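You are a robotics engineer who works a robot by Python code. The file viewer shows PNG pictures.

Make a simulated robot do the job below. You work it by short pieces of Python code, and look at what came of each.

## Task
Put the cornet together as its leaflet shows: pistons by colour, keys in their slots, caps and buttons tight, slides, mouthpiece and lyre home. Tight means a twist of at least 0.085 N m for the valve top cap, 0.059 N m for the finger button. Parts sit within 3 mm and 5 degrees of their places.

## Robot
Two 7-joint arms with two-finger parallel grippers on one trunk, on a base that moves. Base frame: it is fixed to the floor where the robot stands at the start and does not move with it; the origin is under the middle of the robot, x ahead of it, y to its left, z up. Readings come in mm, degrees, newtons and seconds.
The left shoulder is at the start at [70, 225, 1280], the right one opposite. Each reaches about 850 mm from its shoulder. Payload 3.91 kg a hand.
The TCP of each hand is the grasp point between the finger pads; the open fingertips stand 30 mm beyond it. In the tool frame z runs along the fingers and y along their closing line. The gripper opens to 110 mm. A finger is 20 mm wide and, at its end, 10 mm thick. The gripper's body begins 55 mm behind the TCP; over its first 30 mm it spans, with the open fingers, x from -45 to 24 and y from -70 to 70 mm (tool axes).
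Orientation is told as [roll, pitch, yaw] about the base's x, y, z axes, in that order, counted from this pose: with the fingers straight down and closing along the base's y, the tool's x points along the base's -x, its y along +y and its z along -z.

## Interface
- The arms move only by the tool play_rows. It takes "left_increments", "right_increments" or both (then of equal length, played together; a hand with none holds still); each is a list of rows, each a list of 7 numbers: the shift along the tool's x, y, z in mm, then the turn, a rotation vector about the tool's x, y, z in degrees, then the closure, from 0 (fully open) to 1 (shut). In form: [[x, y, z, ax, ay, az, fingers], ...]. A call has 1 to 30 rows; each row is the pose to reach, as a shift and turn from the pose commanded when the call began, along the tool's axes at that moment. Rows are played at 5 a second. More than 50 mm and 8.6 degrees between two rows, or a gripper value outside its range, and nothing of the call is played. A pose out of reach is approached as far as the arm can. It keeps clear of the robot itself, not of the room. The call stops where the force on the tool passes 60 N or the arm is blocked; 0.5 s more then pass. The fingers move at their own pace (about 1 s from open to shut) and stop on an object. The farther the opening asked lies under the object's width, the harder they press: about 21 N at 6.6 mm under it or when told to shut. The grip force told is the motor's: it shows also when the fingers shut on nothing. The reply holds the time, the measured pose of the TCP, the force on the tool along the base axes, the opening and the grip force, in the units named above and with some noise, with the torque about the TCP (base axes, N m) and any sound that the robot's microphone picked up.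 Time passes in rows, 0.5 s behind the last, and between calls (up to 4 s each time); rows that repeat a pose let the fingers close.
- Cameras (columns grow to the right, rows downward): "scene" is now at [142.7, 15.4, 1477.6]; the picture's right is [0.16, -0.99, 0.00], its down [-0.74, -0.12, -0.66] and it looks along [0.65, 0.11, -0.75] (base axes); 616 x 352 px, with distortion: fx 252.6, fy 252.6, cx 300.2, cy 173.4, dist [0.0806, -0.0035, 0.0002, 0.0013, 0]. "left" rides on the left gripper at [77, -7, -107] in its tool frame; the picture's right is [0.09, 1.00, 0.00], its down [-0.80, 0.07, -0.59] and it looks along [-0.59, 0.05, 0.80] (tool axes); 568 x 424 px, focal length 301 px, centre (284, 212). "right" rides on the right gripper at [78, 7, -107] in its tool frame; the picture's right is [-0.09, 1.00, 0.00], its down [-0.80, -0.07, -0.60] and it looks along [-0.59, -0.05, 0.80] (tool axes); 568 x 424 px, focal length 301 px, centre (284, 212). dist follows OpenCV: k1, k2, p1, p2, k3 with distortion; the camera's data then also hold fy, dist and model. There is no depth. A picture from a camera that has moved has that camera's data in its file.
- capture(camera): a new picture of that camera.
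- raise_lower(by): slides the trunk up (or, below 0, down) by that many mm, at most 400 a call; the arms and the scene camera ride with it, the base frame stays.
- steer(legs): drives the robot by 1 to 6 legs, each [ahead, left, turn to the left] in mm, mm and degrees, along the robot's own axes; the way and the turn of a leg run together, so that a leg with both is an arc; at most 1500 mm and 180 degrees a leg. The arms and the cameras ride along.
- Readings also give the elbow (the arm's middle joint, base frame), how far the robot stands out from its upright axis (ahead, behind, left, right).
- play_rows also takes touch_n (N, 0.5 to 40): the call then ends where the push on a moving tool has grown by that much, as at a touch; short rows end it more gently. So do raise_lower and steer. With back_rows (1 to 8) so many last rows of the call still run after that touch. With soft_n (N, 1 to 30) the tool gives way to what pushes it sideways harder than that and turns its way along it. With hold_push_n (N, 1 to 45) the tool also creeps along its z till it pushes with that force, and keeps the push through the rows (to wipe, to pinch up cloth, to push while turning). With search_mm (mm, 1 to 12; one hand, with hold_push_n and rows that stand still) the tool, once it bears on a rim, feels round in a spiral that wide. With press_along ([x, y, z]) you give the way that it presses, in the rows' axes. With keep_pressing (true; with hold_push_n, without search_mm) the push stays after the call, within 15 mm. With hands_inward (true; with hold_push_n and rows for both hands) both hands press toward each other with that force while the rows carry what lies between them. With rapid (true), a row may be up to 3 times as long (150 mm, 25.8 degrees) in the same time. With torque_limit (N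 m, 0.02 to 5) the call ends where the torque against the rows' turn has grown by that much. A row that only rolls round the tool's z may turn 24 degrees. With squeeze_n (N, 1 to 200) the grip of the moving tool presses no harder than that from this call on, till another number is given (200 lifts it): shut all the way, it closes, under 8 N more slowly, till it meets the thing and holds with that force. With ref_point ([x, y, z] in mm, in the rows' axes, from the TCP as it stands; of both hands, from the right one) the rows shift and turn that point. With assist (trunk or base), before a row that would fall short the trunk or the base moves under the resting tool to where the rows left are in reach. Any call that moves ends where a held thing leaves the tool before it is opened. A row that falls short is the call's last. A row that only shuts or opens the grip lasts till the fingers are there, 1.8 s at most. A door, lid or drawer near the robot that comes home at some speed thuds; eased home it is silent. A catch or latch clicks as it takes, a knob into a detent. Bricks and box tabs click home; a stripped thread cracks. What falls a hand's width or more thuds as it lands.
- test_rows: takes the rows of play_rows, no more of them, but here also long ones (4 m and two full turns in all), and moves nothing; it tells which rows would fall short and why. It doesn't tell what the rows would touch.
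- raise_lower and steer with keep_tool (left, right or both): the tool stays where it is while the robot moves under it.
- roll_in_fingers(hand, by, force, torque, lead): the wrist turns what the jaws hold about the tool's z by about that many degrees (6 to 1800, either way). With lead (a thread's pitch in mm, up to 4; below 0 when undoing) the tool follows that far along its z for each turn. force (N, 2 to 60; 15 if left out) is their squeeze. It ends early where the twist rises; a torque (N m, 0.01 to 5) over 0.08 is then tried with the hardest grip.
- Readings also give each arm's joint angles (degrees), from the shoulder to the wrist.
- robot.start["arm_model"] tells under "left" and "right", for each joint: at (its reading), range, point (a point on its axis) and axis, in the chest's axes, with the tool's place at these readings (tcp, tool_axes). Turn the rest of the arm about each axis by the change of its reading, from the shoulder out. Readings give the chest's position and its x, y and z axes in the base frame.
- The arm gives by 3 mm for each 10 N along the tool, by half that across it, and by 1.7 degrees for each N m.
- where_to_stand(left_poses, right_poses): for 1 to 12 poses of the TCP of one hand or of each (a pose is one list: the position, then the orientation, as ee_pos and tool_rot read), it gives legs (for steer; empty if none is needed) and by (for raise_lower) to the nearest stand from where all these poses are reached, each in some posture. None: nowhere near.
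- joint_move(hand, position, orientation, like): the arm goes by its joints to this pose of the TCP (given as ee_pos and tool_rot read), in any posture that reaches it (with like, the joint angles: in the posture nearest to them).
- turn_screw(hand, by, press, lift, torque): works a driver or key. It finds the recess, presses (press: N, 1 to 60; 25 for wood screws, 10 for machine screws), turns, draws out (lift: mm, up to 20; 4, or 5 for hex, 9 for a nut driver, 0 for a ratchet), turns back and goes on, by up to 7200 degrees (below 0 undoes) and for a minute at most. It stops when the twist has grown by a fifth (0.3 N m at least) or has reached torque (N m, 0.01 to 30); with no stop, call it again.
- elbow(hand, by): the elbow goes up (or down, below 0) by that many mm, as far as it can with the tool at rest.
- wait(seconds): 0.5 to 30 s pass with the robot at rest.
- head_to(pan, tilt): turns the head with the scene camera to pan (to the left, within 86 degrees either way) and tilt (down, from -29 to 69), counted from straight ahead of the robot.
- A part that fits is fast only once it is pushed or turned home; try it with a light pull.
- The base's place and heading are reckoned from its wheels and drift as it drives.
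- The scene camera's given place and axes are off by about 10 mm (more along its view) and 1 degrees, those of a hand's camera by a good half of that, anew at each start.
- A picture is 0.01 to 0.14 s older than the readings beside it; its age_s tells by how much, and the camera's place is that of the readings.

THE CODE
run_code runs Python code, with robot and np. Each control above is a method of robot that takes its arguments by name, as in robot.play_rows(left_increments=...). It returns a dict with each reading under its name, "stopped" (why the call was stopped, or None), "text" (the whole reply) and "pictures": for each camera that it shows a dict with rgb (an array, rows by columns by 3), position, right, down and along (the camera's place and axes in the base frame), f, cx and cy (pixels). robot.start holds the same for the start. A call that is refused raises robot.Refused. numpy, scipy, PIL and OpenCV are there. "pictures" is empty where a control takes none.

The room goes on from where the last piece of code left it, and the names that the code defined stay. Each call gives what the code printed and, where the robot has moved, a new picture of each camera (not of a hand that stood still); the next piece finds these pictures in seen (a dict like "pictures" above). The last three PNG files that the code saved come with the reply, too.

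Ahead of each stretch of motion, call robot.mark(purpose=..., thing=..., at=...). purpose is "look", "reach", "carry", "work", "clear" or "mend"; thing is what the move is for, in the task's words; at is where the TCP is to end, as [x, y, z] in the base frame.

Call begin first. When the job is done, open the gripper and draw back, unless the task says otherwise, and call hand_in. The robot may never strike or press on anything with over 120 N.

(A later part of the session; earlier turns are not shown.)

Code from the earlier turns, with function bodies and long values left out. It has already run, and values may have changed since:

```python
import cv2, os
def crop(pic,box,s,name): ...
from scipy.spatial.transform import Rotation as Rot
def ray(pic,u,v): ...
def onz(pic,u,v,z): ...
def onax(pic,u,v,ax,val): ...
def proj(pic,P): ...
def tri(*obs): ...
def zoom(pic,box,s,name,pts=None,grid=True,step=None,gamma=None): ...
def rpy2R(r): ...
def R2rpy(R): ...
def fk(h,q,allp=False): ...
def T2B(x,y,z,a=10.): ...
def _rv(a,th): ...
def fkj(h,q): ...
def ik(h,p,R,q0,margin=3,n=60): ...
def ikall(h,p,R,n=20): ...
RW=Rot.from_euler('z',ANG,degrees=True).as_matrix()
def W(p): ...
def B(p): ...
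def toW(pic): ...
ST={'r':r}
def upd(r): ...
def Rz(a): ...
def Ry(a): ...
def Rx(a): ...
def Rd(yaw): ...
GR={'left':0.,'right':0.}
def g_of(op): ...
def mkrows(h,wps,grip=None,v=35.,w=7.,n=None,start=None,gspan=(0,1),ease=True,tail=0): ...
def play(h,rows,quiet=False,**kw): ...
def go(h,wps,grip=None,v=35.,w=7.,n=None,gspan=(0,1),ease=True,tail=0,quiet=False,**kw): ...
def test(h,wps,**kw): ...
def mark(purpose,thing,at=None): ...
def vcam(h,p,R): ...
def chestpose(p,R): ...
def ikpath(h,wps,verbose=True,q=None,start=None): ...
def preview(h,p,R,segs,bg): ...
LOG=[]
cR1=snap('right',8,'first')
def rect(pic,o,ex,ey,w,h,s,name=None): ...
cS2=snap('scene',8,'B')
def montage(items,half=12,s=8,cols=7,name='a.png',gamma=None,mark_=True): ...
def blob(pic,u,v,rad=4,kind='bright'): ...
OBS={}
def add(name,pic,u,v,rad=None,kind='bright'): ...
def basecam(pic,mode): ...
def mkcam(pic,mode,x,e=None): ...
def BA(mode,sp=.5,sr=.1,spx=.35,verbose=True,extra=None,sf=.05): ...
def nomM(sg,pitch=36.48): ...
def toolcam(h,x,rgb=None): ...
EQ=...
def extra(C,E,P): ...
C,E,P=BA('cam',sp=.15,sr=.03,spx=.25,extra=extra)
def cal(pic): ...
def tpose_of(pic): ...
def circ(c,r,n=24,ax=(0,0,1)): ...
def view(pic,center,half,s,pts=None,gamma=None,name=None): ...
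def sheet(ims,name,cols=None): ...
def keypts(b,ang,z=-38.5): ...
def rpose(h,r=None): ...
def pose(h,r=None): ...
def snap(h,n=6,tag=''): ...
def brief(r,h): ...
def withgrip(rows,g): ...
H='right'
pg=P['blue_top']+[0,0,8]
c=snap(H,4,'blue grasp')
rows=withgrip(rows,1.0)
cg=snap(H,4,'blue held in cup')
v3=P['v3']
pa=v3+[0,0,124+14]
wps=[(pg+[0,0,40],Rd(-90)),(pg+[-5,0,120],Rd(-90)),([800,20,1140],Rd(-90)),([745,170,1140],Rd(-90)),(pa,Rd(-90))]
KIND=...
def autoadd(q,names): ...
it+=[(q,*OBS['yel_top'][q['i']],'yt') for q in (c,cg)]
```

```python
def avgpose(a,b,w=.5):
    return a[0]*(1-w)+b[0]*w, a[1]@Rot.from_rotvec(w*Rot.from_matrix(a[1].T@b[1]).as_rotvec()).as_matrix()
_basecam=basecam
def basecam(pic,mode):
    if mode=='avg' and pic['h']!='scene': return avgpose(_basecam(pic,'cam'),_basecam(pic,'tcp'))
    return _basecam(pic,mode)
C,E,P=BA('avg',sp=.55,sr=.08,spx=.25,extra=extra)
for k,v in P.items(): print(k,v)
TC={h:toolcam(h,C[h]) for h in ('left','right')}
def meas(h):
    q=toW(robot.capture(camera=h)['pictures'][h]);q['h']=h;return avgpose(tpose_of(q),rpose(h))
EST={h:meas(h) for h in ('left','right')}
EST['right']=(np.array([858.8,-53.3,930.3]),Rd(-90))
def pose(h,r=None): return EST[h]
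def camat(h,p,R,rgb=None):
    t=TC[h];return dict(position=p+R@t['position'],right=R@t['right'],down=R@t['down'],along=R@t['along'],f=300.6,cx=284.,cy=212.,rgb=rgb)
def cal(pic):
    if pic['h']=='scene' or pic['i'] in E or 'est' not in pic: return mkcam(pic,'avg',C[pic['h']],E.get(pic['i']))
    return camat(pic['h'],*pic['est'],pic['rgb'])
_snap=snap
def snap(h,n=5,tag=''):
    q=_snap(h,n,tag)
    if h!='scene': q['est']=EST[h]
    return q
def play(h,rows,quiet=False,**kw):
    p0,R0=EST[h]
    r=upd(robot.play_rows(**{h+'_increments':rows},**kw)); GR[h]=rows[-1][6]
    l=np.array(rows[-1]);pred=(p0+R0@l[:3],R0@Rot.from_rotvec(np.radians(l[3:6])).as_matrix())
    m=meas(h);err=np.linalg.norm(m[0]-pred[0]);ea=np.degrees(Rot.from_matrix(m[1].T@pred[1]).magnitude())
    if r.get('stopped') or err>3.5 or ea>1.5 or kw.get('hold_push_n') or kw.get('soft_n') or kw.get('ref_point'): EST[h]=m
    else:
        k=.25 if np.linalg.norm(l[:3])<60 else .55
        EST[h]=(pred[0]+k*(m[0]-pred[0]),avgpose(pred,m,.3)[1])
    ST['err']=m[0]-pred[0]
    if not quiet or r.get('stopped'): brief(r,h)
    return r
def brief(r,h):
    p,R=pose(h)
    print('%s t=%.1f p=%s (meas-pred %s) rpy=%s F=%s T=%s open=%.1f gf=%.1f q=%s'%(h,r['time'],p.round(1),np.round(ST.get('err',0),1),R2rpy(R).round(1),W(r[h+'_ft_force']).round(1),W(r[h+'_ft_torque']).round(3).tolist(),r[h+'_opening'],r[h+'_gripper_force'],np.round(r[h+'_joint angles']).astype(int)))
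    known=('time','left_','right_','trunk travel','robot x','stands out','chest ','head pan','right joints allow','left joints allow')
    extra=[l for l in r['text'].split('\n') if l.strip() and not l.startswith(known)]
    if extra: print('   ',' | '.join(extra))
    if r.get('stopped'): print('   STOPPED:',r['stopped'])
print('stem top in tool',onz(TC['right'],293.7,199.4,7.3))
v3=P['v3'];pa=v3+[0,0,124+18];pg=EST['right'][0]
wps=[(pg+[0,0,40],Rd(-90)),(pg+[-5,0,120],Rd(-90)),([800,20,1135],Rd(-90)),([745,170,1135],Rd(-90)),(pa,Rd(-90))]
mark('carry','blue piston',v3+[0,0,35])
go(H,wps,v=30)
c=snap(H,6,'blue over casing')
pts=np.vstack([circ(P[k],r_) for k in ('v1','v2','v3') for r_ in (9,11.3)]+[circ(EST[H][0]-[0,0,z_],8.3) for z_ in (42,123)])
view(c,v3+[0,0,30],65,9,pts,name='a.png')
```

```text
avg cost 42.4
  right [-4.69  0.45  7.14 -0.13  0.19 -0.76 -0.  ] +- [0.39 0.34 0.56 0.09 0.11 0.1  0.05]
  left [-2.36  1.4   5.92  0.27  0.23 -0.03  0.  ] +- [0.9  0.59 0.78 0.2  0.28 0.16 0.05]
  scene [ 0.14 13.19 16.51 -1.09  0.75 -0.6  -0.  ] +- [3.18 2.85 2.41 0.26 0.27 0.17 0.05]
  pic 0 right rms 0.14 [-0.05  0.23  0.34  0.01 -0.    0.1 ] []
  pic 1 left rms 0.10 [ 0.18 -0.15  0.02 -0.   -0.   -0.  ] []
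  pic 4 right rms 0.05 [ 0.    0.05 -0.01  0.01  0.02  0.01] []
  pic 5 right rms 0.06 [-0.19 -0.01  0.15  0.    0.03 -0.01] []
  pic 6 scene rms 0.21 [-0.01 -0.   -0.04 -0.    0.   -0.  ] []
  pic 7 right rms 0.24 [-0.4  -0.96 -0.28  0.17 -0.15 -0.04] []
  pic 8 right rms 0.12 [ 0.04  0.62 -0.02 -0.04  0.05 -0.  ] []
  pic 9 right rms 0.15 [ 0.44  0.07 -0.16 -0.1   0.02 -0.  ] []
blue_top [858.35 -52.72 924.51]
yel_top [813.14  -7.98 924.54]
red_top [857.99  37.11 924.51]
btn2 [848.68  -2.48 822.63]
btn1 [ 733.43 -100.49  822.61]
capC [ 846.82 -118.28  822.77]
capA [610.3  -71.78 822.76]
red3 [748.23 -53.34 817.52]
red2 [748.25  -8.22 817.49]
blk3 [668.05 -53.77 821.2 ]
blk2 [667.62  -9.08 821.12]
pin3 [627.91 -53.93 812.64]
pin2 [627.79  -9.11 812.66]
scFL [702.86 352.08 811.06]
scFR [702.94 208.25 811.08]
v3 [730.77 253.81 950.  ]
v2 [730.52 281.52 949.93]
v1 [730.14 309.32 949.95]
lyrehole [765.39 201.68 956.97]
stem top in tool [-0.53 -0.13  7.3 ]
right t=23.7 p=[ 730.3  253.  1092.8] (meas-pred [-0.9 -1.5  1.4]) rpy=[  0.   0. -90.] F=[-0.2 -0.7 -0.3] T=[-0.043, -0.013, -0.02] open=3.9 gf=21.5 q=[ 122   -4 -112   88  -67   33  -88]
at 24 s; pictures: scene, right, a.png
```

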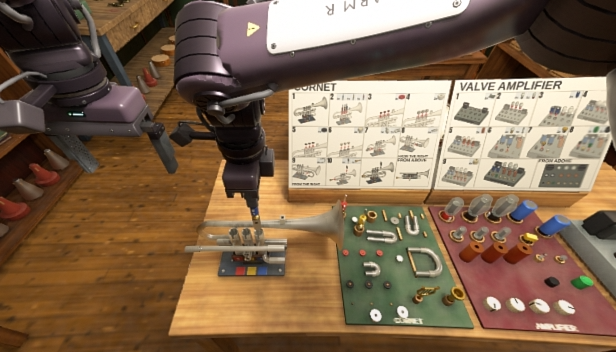

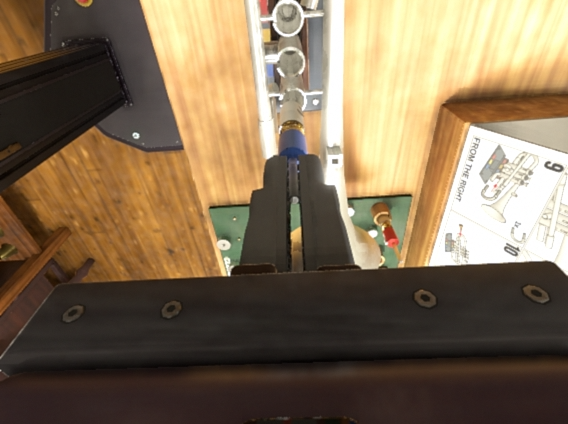

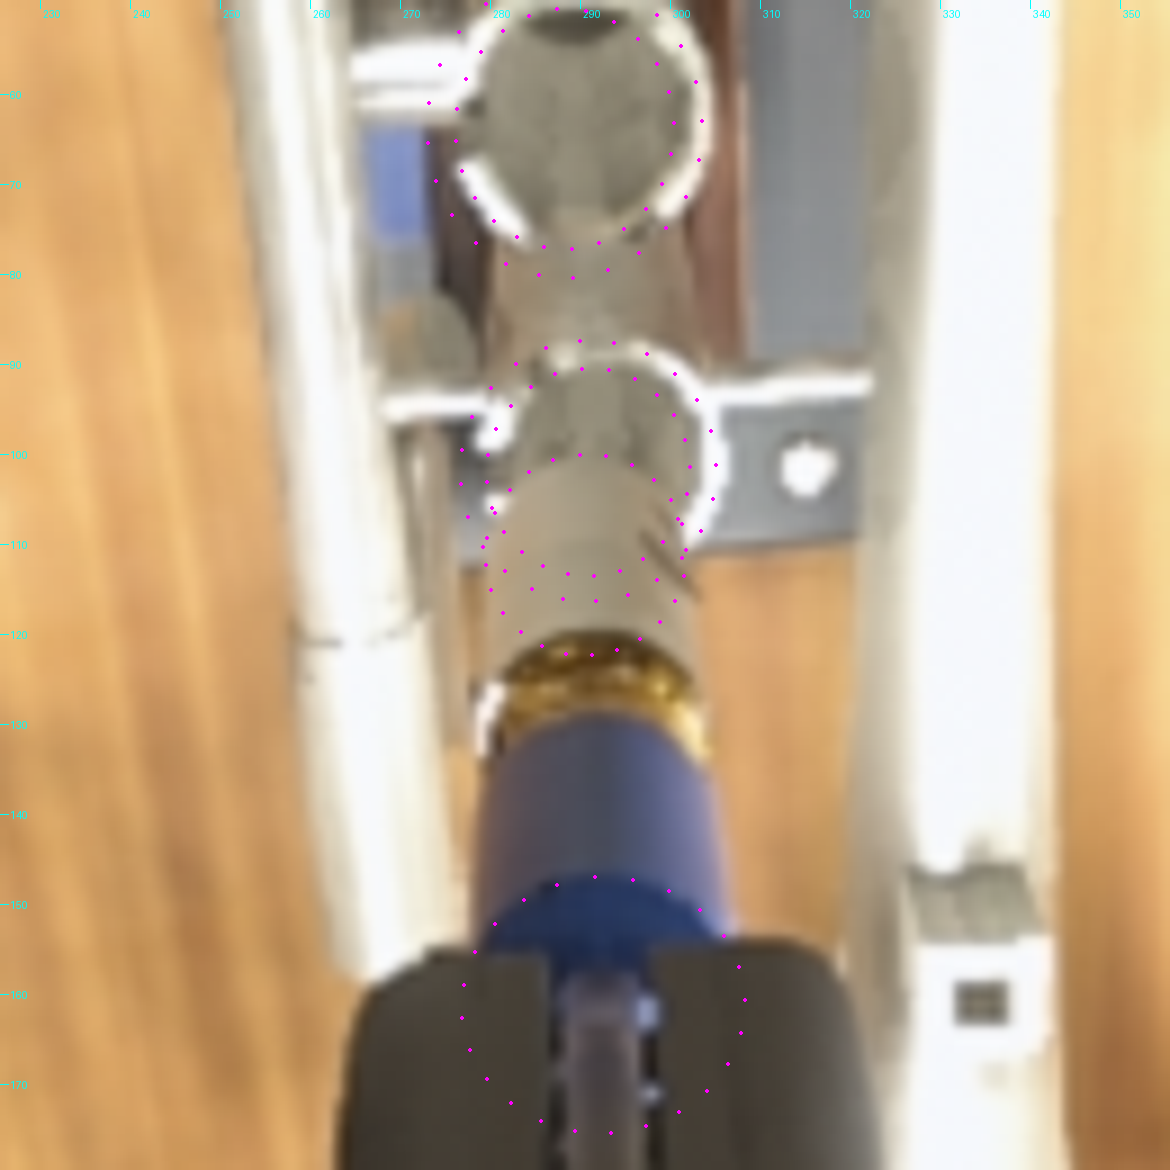

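```python
cV=c
sh=np.array([1.1,-0.1,0])
pts=np.vstack([circ(P[k]+sh,r_) for k in ('v1','v2','v3') for r_ in (9.2,11.3)])
zoom(cV,(255,0,330,125),12,'a.png',pts=proj(cal(cV),pts),step=5,gamma=1.3)
zoom(cV,(255,0,330,125),12,'b.png',step=5,gamma=1.3)
print(proj(cal(cV),[P[k]+sh for k in ('v1','v2','v3','lyrehole')]))
```

```text
[[286.63  19.92]
 [289.73  64.18]
 [292.23 102.26]
 [335.35 162.46]]
at 24 s; pictures: a.png, b.png
```

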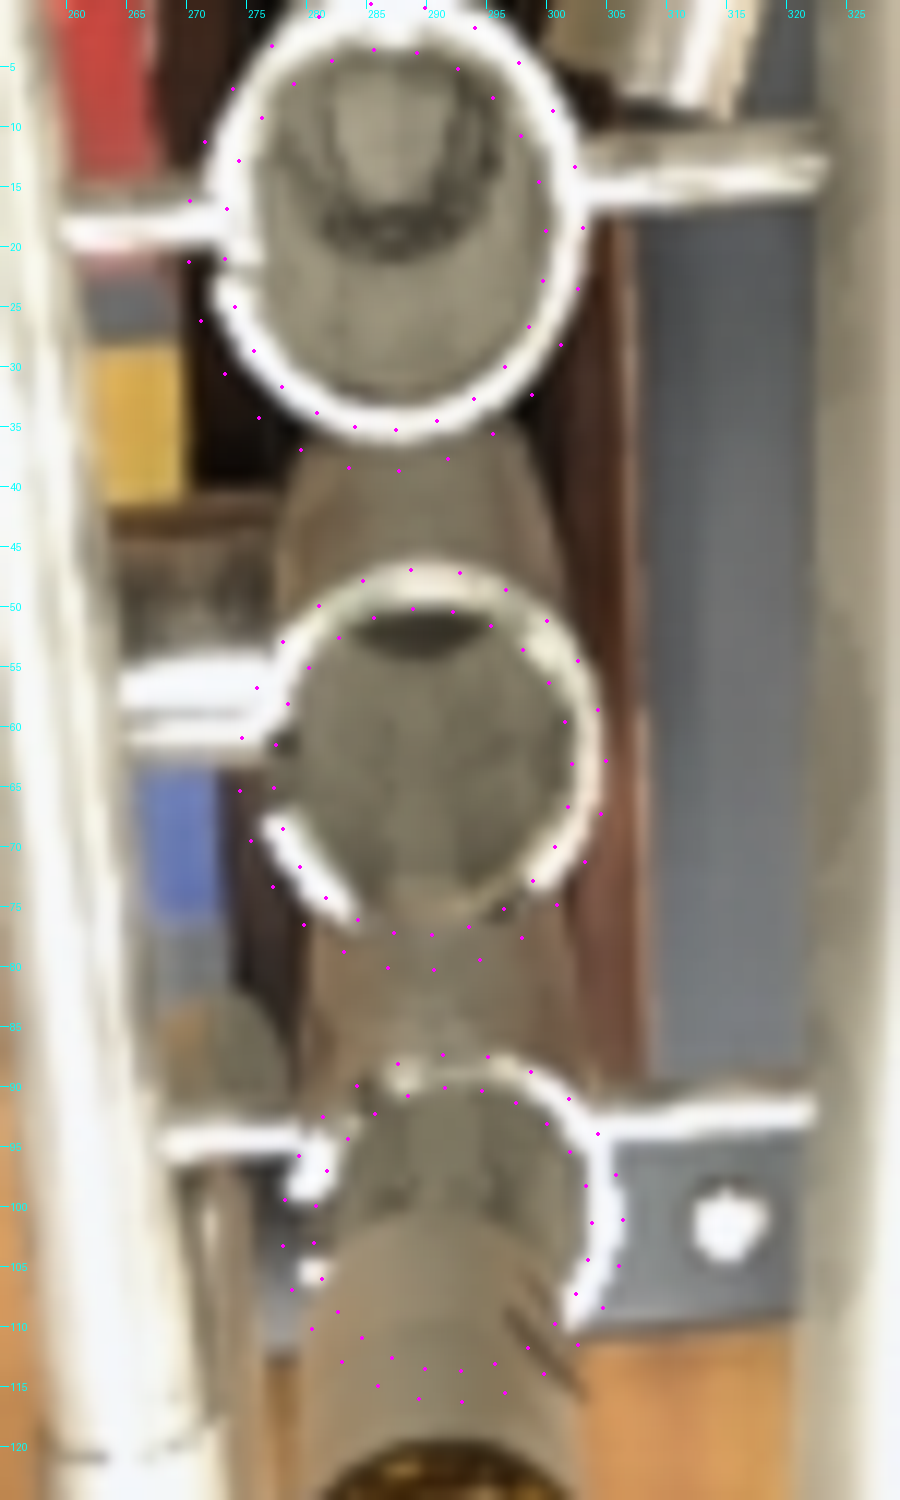

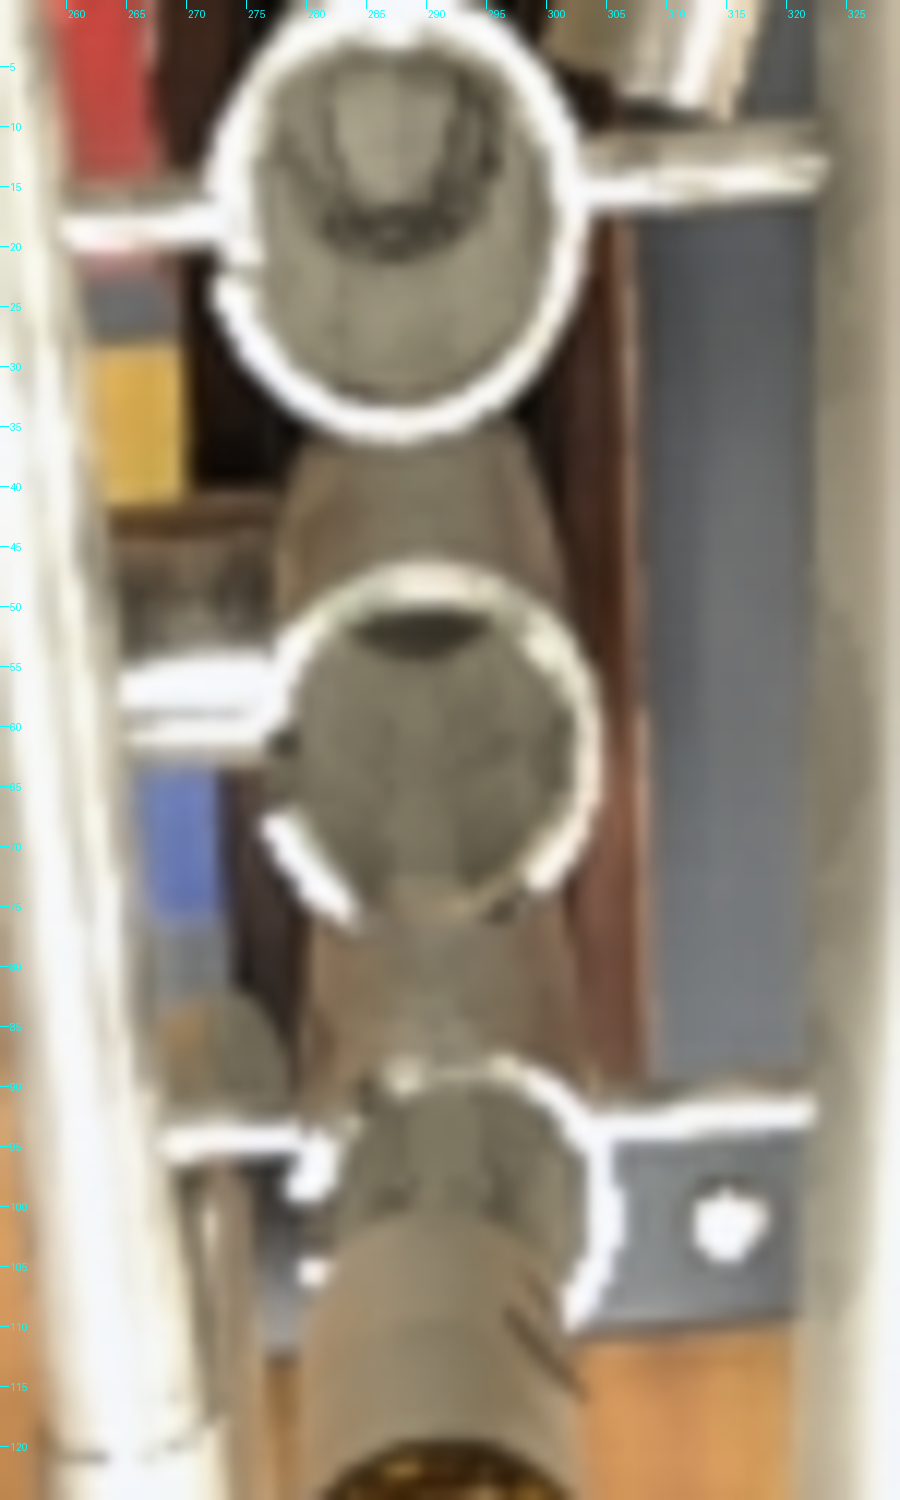

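```python
add('v1',cV,287.7,18.6);add('v2',cV,290.3,63.1);add('v3',cV,292.6,101.8);add('lyrehole',cV,334.5,161,4.5,'dark')
print(OBS['lyrehole'])
C,E,P=BA('avg',sp=.55,sr=.08,spx=.25,extra=extra)
TC={h:toolcam(h,C[h]) for h in ('left','right')}
def toolpose(pic):
    cc=cal(pic);tc=TC[pic['h']]
    Mw=np.array([cc['right'],cc['down'],cc['along']]).T;Mt=np.array([tc['right'],tc['down'],tc['along']]).T
    Rt=Mw@Mt.T;return cc['position']-Rt@tc['position'],Rt
for k in ('v1','v2','v3','lyrehole','blue_top'): print(k,P[k])
p_,R_=toolpose(cV);print(p_,R2rpy(R_),EST[H][0]);print('v3 in tool',R_.T@(P['v3']-p_))
pts=np.vstack([circ([x_,0,z_],8.3,36) for x_,z_ in ((-.5,42),(-.5,122))])
cc=dict(TC[H]);cc['rgb']=cV['rgb']
zoom(cc,(265,85,320,180),14,'a.png',pts=proj(cc,pts),step=5)
```

```text
{0: (np.float64(396.97), np.float64(200.54)), 1: (np.float64(64.97), np.float64(95.05)), 6: (np.float64(281.36), np.float64(216.43)), 10: (np.float64(334.55), np.float64(160.97))}
avg cost 50.0
  right [-4.76  0.45  7.27 -0.14  0.19 -0.79 -0.  ] +- [0.38 0.33 0.51 0.09 0.1  0.1  0.05]
  left [-2.46  1.24  5.97  0.2   0.25  0.06  0.  ] +- [0.73 0.57 0.77 0.19 0.21 0.15 0.05]
  scene [-0.17 13.87 17.13 -1.05  0.79 -0.66 -0.  ] +- [3.15 2.86 2.34 0.26 0.27 0.17 0.05]
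  pic 0 right rms 0.17 [ 0.17  0.19  0.02 -0.   -0.    0.06] []
  pic 1 left rms 0.13 [ 0.34 -0.17  0.06 -0.   -0.01 -0.01] []
  pic 4 right rms 0.05 [-0.03  0.03 -0.05  0.01  0.02  0.01] []
  pic 5 right rms 0.06 [-0.17 -0.02  0.13  0.01  0.03 -0.01] []
  pic 6 scene rms 0.22 [-0.01  0.   -0.04 -0.    0.   -0.  ] []
  pic 7 right rms 0.23 [-0.4  -1.   -0.32  0.17 -0.17 -0.05] []
  pic 8 right rms 0.12 [ 0.05  0.58  0.   -0.05  0.05 -0.01] []
  pic 9 right rms 0.15 [ 0.44  0.02 -0.15 -0.1   0.02 -0.01] []
  pic 10 right rms 0.25 [-0.38  0.18  0.35 -0.01  0.03  0.04] []
v1 [730.84 309.43 949.06]
v2 [731.08 281.48 949.05]
v3 [731.28 253.53 949.15]
lyrehole [765.62 201.65 956.13]
blue_top [858.28 -52.79 924.53]
[ 729.52  252.51 1093.73] [  0.01   0.14 -89.84] [ 730.29  253.   1092.75]
v3 in tool [  0.67   1.74 144.58]
at 24 s; pictures: a.png
```

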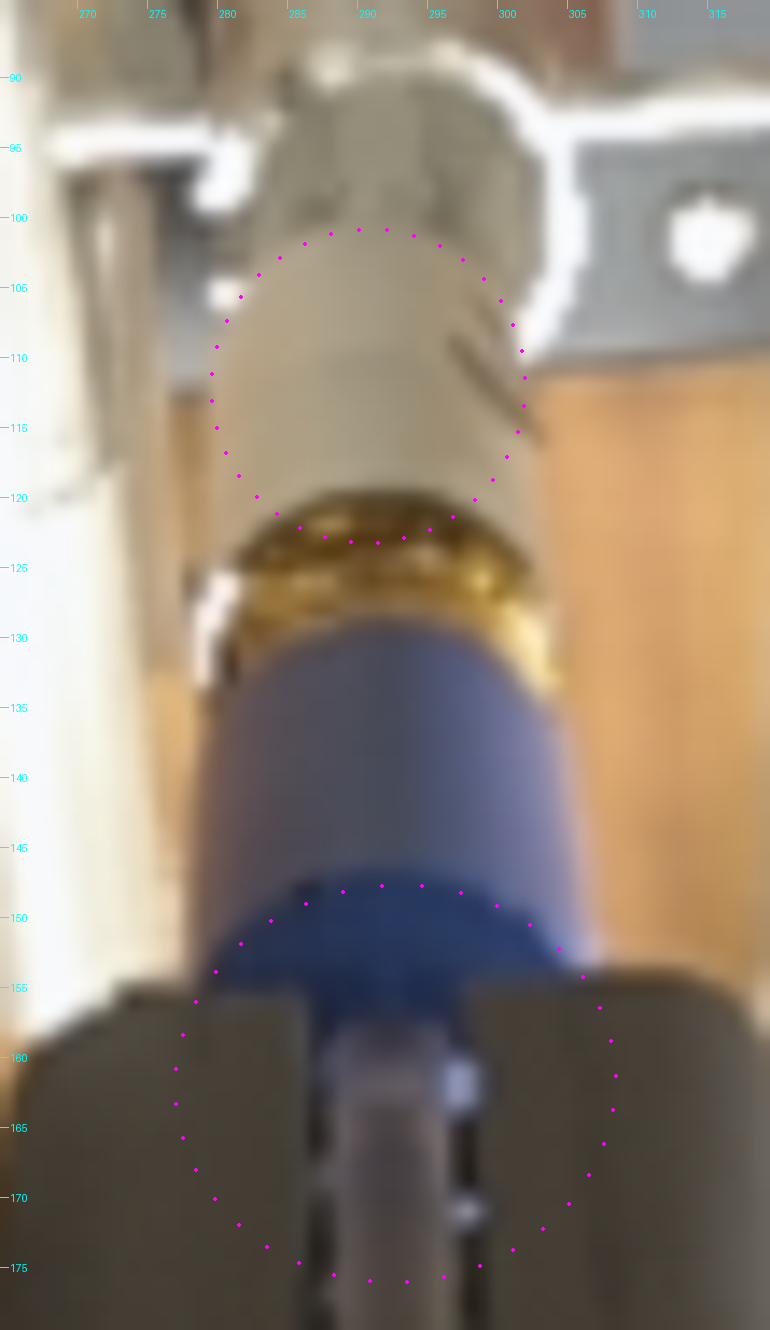

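```python
EST[H]=toolpose(cV)
def line(h,pts,step,R=None,grip=None):
    """rows through pts (W) with given step lengths, tool turned to R in the first leg"""
    p0,R0=pose(h);rows=[];cur=p0;g=GR[h] if grip is None else grip
    rv=np.zeros(3) if R is None else np.degrees(Rot.from_matrix(R0.T@R).as_rotvec())
    steps=step if hasattr(step,'__len__') else [step]*len(pts)
    for j,(pt,st) in enumerate(zip(pts,steps)):
        pt=np.array(pt,float);n=max(1,int(np.ceil(np.linalg.norm(pt-cur)/st-1e-6)))
        for k in range(1,n+1):
            rows.append([float(x) for x in list(R0.T@(cur+(pt-cur)*k/n-p0))+list(rv*(k/n if j==0 else 1))+[g]])
        cur=pt
    return rows
t=P['v3']+[0,0.2,0]
mark('work','blue piston',[t[0],t[1],987])
rows=line(H,[[t[0],t[1],1080],[t[0],t[1],1064],[t[0],t[1],1000],[t[0],t[1],982]],[5,3,6,3],R=Rd(-90));print(len(rows))
r=play(H,rows,touch_n=4)
c=snap(H,4,'blue in');view(c,P['v3'],60,8,np.vstack([circ(P[k],r_) for k in ('v2','v3') for r_ in (8.9,10.9)]),name='a.png')
```

```text
26
right t=29.5 p=[732.1 253.5 982. ] (meas-pred [ 1.5 -0.4 -0.1]) rpy=[ -0.  -0. -90.] F=[-1.6 -2.6 -0.6] T=[-0.066, 0.032, 0.0] open=3.9 gf=21.1 q=[ 110   -8 -120   85  -59   23  -86]
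at 30 s; pictures: scene, right, a.png
```

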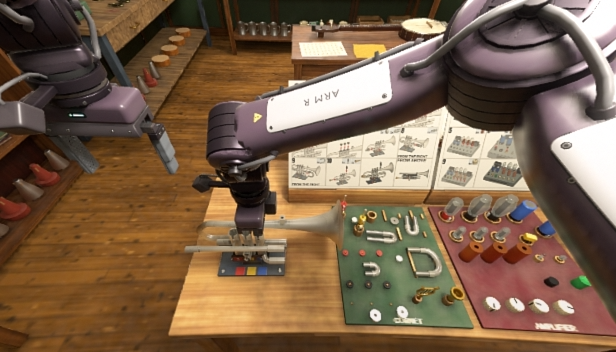

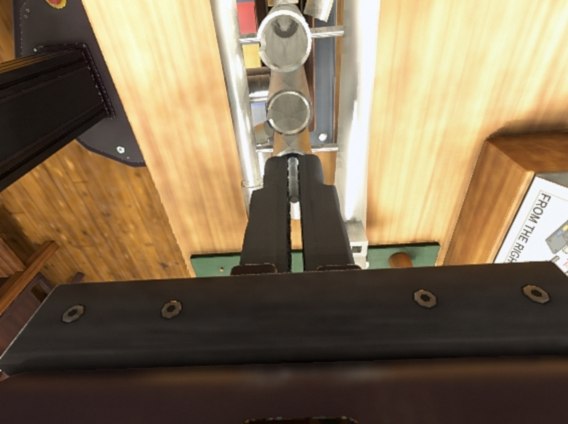

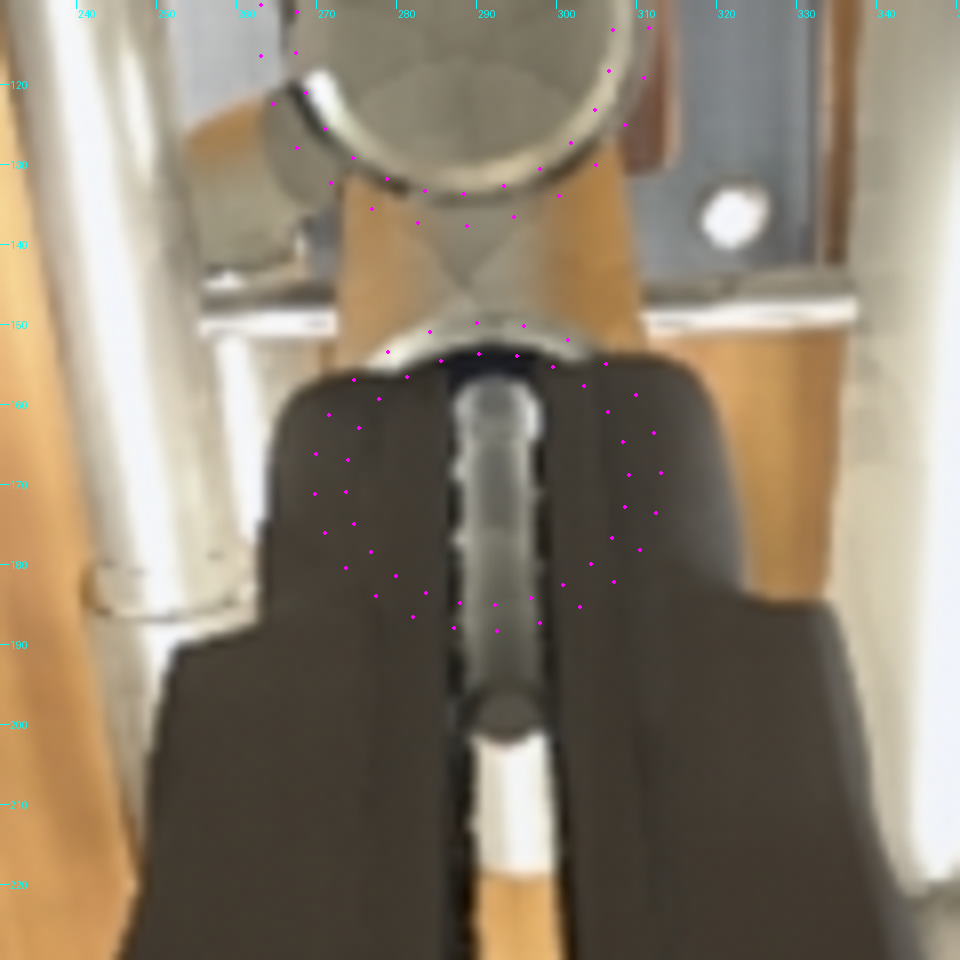

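```python
mark('clear','blue piston',EST[H][0])
r=play(H,[[0,0,0,0,0,0,g_of(26)]])
c=snap(H,6,'blue released');cI=c
zoom(c,(245,10,335,220),7,'a.png',step=5,gamma=.8)
s=snap('scene',8);zoom(s,(225,215,285,265),16,'b.png',step=5)
```

```text
right t=30.3 p=[732.3 253.5 981.9] (meas-pred [ 0.9  0.  -0.2]) rpy=[ -0.1  -0.1 -90. ] F=[ 0.1 -1.2  0.2] T=[-0.021, -0.006, -0.02] open=26.0 gf=0.1 q=[ 110   -8 -120   85  -59   23  -86]
at 30 s; pictures: scene, right, a.png, b.png
```

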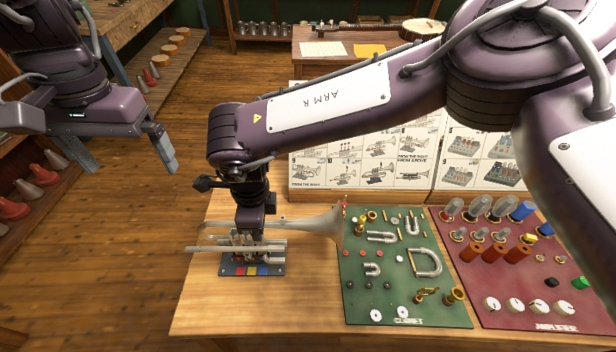

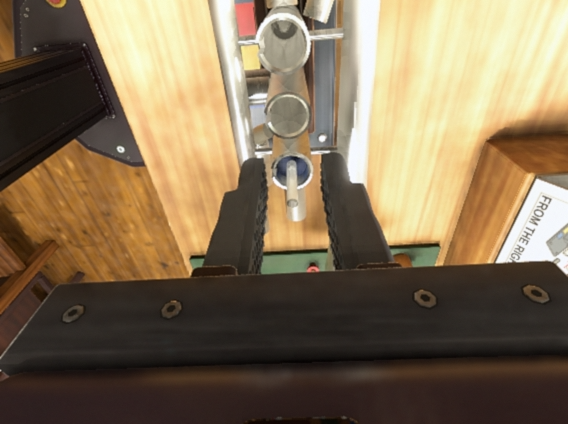

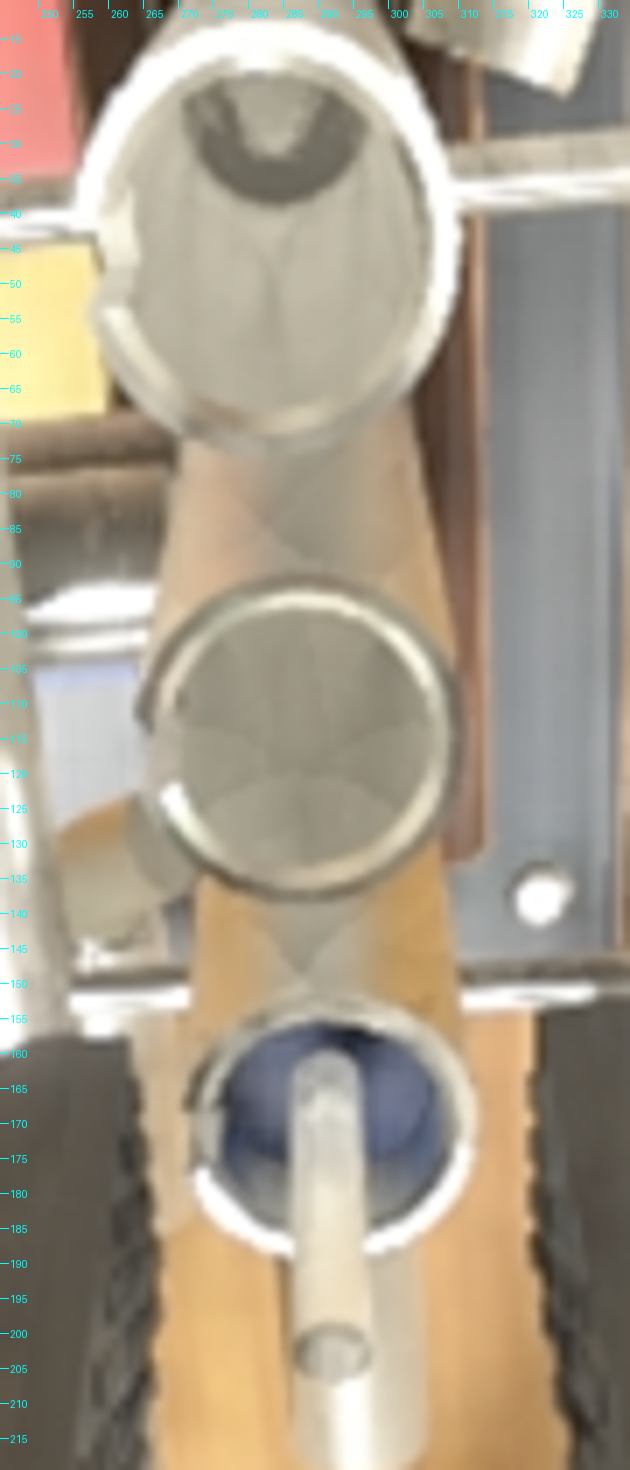

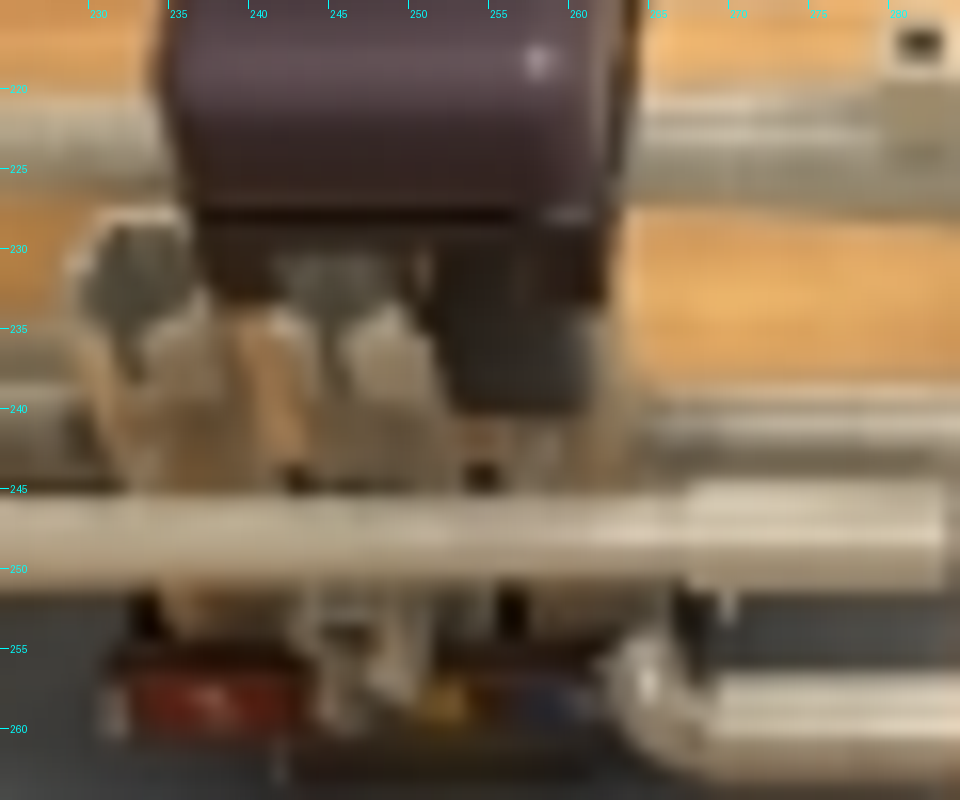

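```python
def ringfit(q,c0,rads=(8.6,10.9),skip=25,w=1.2):
    """fit centre (x,y) of a level ring by radial edge strength"""
    cam=cal(q);g=cv2.GaussianBlur(q['rgb'].astype(np.float32),(0,0),.5)
    th=np.radians([a for a in range(0,360,4) if abs(a-180)>skip])
    def samp(c,r):
        uv=proj(cam,c+r*np.c_[np.cos(th),np.sin(th),0*th]).astype(np.float32)
        return cv2.remap(g,uv[None,:,0],uv[None,:,1],cv2.INTER_LINEAR,borderMode=cv2.BORDER_REPLICATE)[0]
    best=None
    for dx in np.arange(-2.5,2.6,.1):
        for dy in np.arange(-2.5,2.6,.1):
            c=c0+[dx,dy,0];s=sum(np.sqrt(np.abs(samp(c,r+.3)-samp(c,r-.3)).sum(1)).mean() for r in rads)
            if best is None or s>best[0]: best=(s,c)
    return best[1],best[0]
for rads in ((8.6,),(8.8,),(10.6,),(10.9,),(11.2,),(9.6,)):
    print(rads,[ (ringfit(cI,P[k],rads)[0][:2].round(1).tolist(),round(float(ringfit(cI,P[k],rads)[1]),1)) for k in ('v1','v2','v3')])
```

```text
(8.6,) [([732.0, 308.9], 9.4), ([731.2, 281.0], 9.2), ([731.7, 252.5], 10.3)]
(8.8,) [([731.8, 308.8], 9.6), ([731.4, 281.8], 9.5), ([731.6, 252.5], 11.4)]
(10.6,) [([731.4, 309.2], 11.2), ([730.2, 280.5], 8.5), ([731.5, 252.5], 7.9)]
(10.9,) [([731.2, 309.0], 12.9), ([730.0, 280.2], 7.5), ([731.3, 252.7], 8.5)]
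(11.2,) [([730.9, 308.7], 11.6), ([730.5, 279.3], 7.2), ([731.2, 252.7], 7.7)]
(9.6,) [([732.6, 309.5], 10.2), ([731.3, 280.9], 12.2), ([730.8, 251.8], 9.8)]
at 30 s; pictures: none, as the robot has not moved
```

```python
cam=cal(cI)
for k,xy in (('v1',(731.3,309.0)),('v2',(731.3,280.9)),('v3',(731.5,252.6))):
    u,v=proj(cam,[*xy,P[k][2]]);print(k,u,v);add(k,cI,u,v)
add('scBR',cI,321.7,138,7);add('scBR',cV,315,101.5,5);add('scBR',cR1,370.3,135.8)
add('lyrehole',cI,356,251,5,'dark') if False else None
EQ.append(('scBR','scFR'))
C,E,P=BA('avg',sp=.55,sr=.08,spx=.25,extra=extra)
TC={h:toolcam(h,C[h]) for h in ('left','right')}
for k in ('v1','v2','v3','lyrehole','blue_top','yel_top','red_top','scBR'): print(k,P[k])
p_,R_=toolpose(cI);print(p_,R2rpy(R_),EST[H][0]);print('v3 in tool',R_.T@(P['v3']-p_))
cam=cal(cI);print('stem top',onax(cam,291.8,202.7,1,P['v3'][1]))
pts=np.vstack([circ(P[k],r_) for k in ('v1','v2','v3') for r_ in (8.6,10.9)])
zoom(cI,(245,0,335,220),7,'a.png',step=5,pts=proj(cam,pts))
```

```text
v1 282.67773950853297 45.20786418296285
v2 287.455699537951 115.99450910483638
v3 291.6004888300765 171.5862705408547
avg cost 61.5
  right [-4.87  0.11  7.44 -0.24  0.21 -0.71  0.  ] +- [0.34 0.32 0.49 0.09 0.09 0.09 0.05]
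  left [-3.02  0.75  5.11 -0.05  0.38  0.23 -0.  ] +- [0.72 0.55 0.78 0.17 0.2  0.15 0.05]
  scene [-0.75 14.06 18.43 -1.04  0.86 -0.63 -0.  ] +- [3.11 2.84 2.29 0.26 0.27 0.16 0.05]
  pic 0 right rms 0.22 [ 0.39  0.14 -0.21 -0.03  0.02  0.07] []
  pic 1 left rms 0.19 [ 0.25 -0.62  0.46 -0.01 -0.02 -0.03] []
  pic 4 right rms 0.06 [-0.06 -0.03 -0.08 -0.    0.02  0.01] []
  pic 5 right rms 0.06 [-0.29  0.12  0.1   0.01  0.04 -0.01] []
  pic 6 scene rms 0.21 [-0.01  0.   -0.04 -0.    0.   -0.  ] []
  pic 7 right rms 0.24 [-0.36 -0.97 -0.31  0.2  -0.17 -0.06] []
  pic 8 right rms 0.12 [ 0.15  0.54  0.08 -0.02  0.04 -0.01] []
  pic 9 right rms 0.15 [ 0.54 -0.01 -0.08 -0.08  0.01 -0.01] []
  pic 10 right rms 0.23 [-0.07  0.39  0.47 -0.07  0.03  0.01] []
  pic 12 right rms 0.10 [-0.53  0.19 -0.35  0.   -0.02  0.03] []
v1 [731.36 309.18 949.  ]
v2 [731.43 281.22 948.98]
v3 [731.61 253.15 949.13]
lyrehole [765.84 201.36 956.23]
blue_top [858.35 -52.75 924.45]
yel_top [813.28  -8.02 924.49]
red_top [858.15  36.89 924.45]
scBR [760.1  208.51 807.93]
[732.5  253.7  981.43] [ -0.19  -0.15 -89.91] [732.31 253.5  981.91]
v3 in tool [-0.46 -0.78 32.31]
stem top [731.36 253.15 976.37]
at 30 s; pictures: a.png
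```

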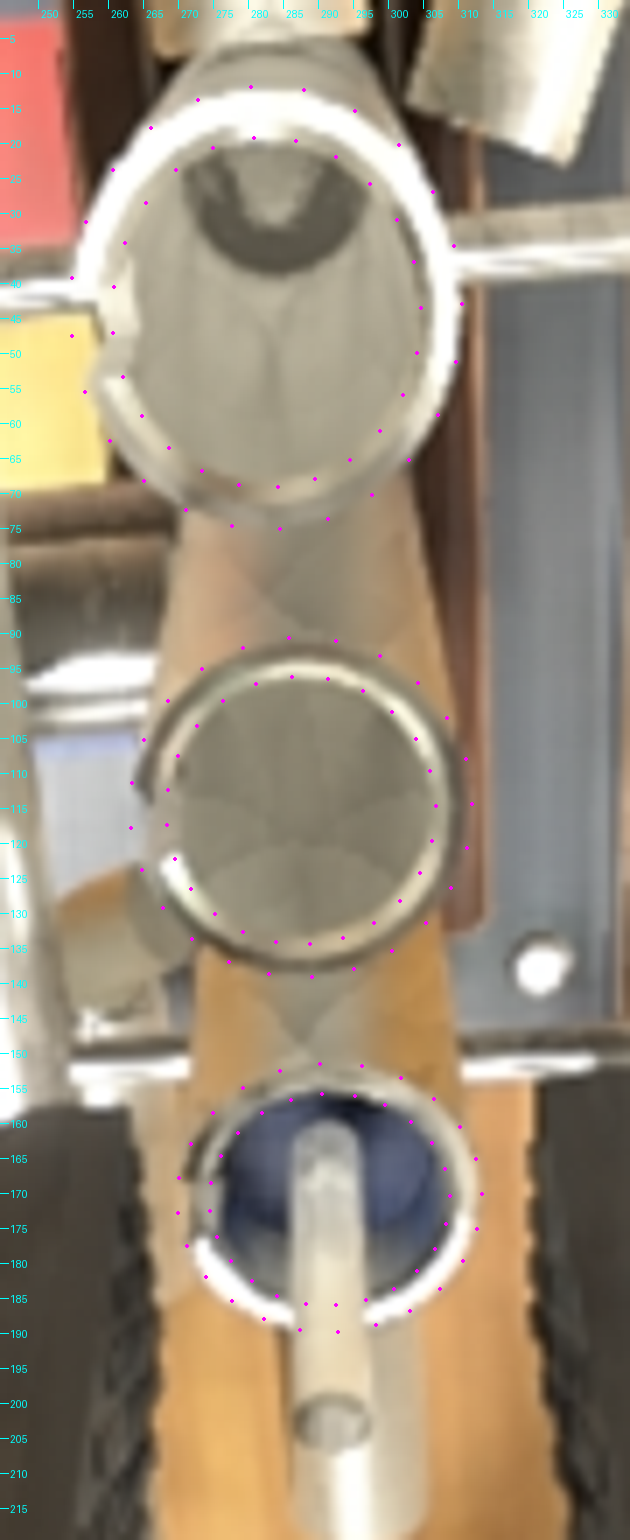

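```python
for Yb,zb,rb in ((72,935,60),):
    pts=circ([765.8,Yb,zb],rb,36,ax=(0,1,0))
    sheet([view(q,[765.8,Yb,zb],h_,s_,pts) for q,h_,s_ in ((cR1,70,5),(cS2,35,10),(cV,60,6))],'a.png')
```

```text
at 30 s; pictures: none, as the robot has not moved
```

```python
print(os.getcwd(),os.listdir('.')[:20])
pts=circ([765.8,72,935],60,36,ax=(0,1,0))
sheet([view(q,[765.8,72,935],h_,s_,pts) for q,h_,s_ in ((cR1,70,5),(cS2,35,10),(cV,60,6))],'b.png')
```

```text
/workdir/runs/start0 ['now.json', '.link', '.new', 'a.png', '.mark', 'c.png', '.shown', 'printed.txt', 'pics', 'b.png']
at 30 s; pictures: none, as the robot has not moved
```

View /workdir/runs/start0/b.png

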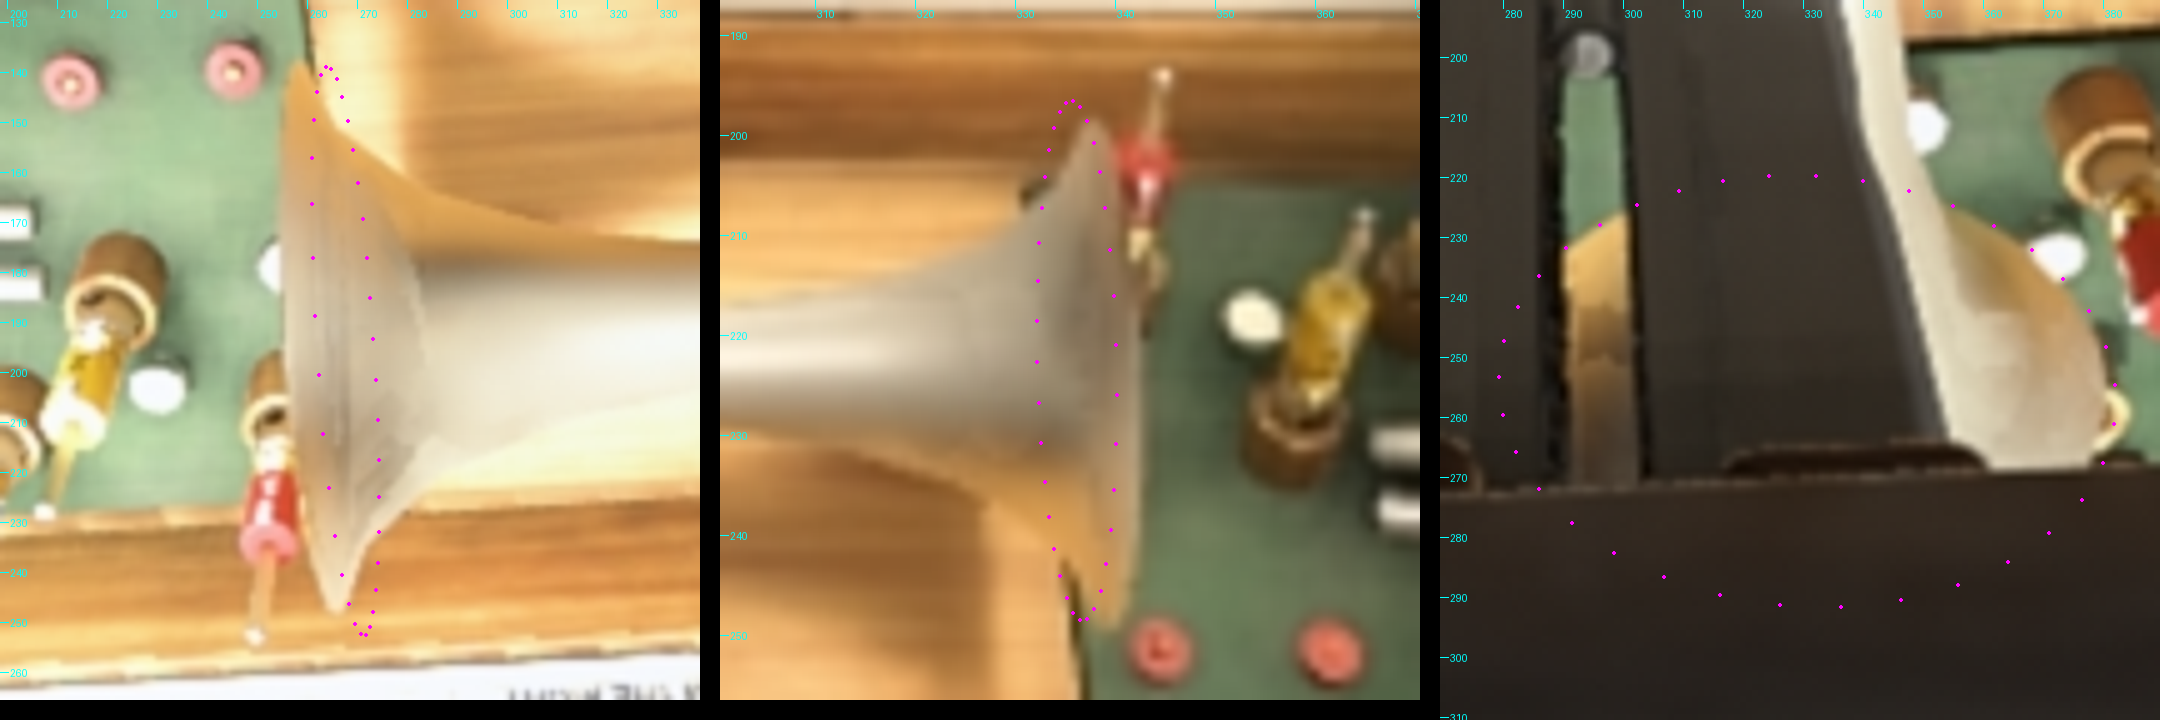

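```python
EST[H]=toolpose(cI)
p0=EST[H][0];pg=P['yel_top']+[0,0,13]
wps=[(p0+[0,0,38],Rd(-90)),([750,170,1055],Rd(-90)),([800,25,1050],Rd(-90)),(pg+[0,0,45],Rd(-90)),(pg+[0,0,22],Rd(-90))]
mark('reach','yellow piston',pg)
go(H,wps,v=32,grip=g_of(20),gspan=(.3,.8))
c=snap(H,5,'over yellow');y=P['yel_top']
view(c,y-[0,0,30],50,10,np.vstack([circ(y,2.3,8),circ(y-[0,0,35],8.2),keypts(y,180,-37)]),name='a.png',gamma=1.3)
```

```text
right t=34.5 p=[813.   -8.6 958.5] (meas-pred [-0.5 -1.1 -1.8]) rpy=[ -0.1   0.  -90.1] F=[0.7 0.3 0.1] T=[0.015, 0.028, -0.03] open=19.8 gf=0.1 q=[ 108   30 -128   92  -61   15 -119]
at 35 s; pictures: scene, right, a.png
```

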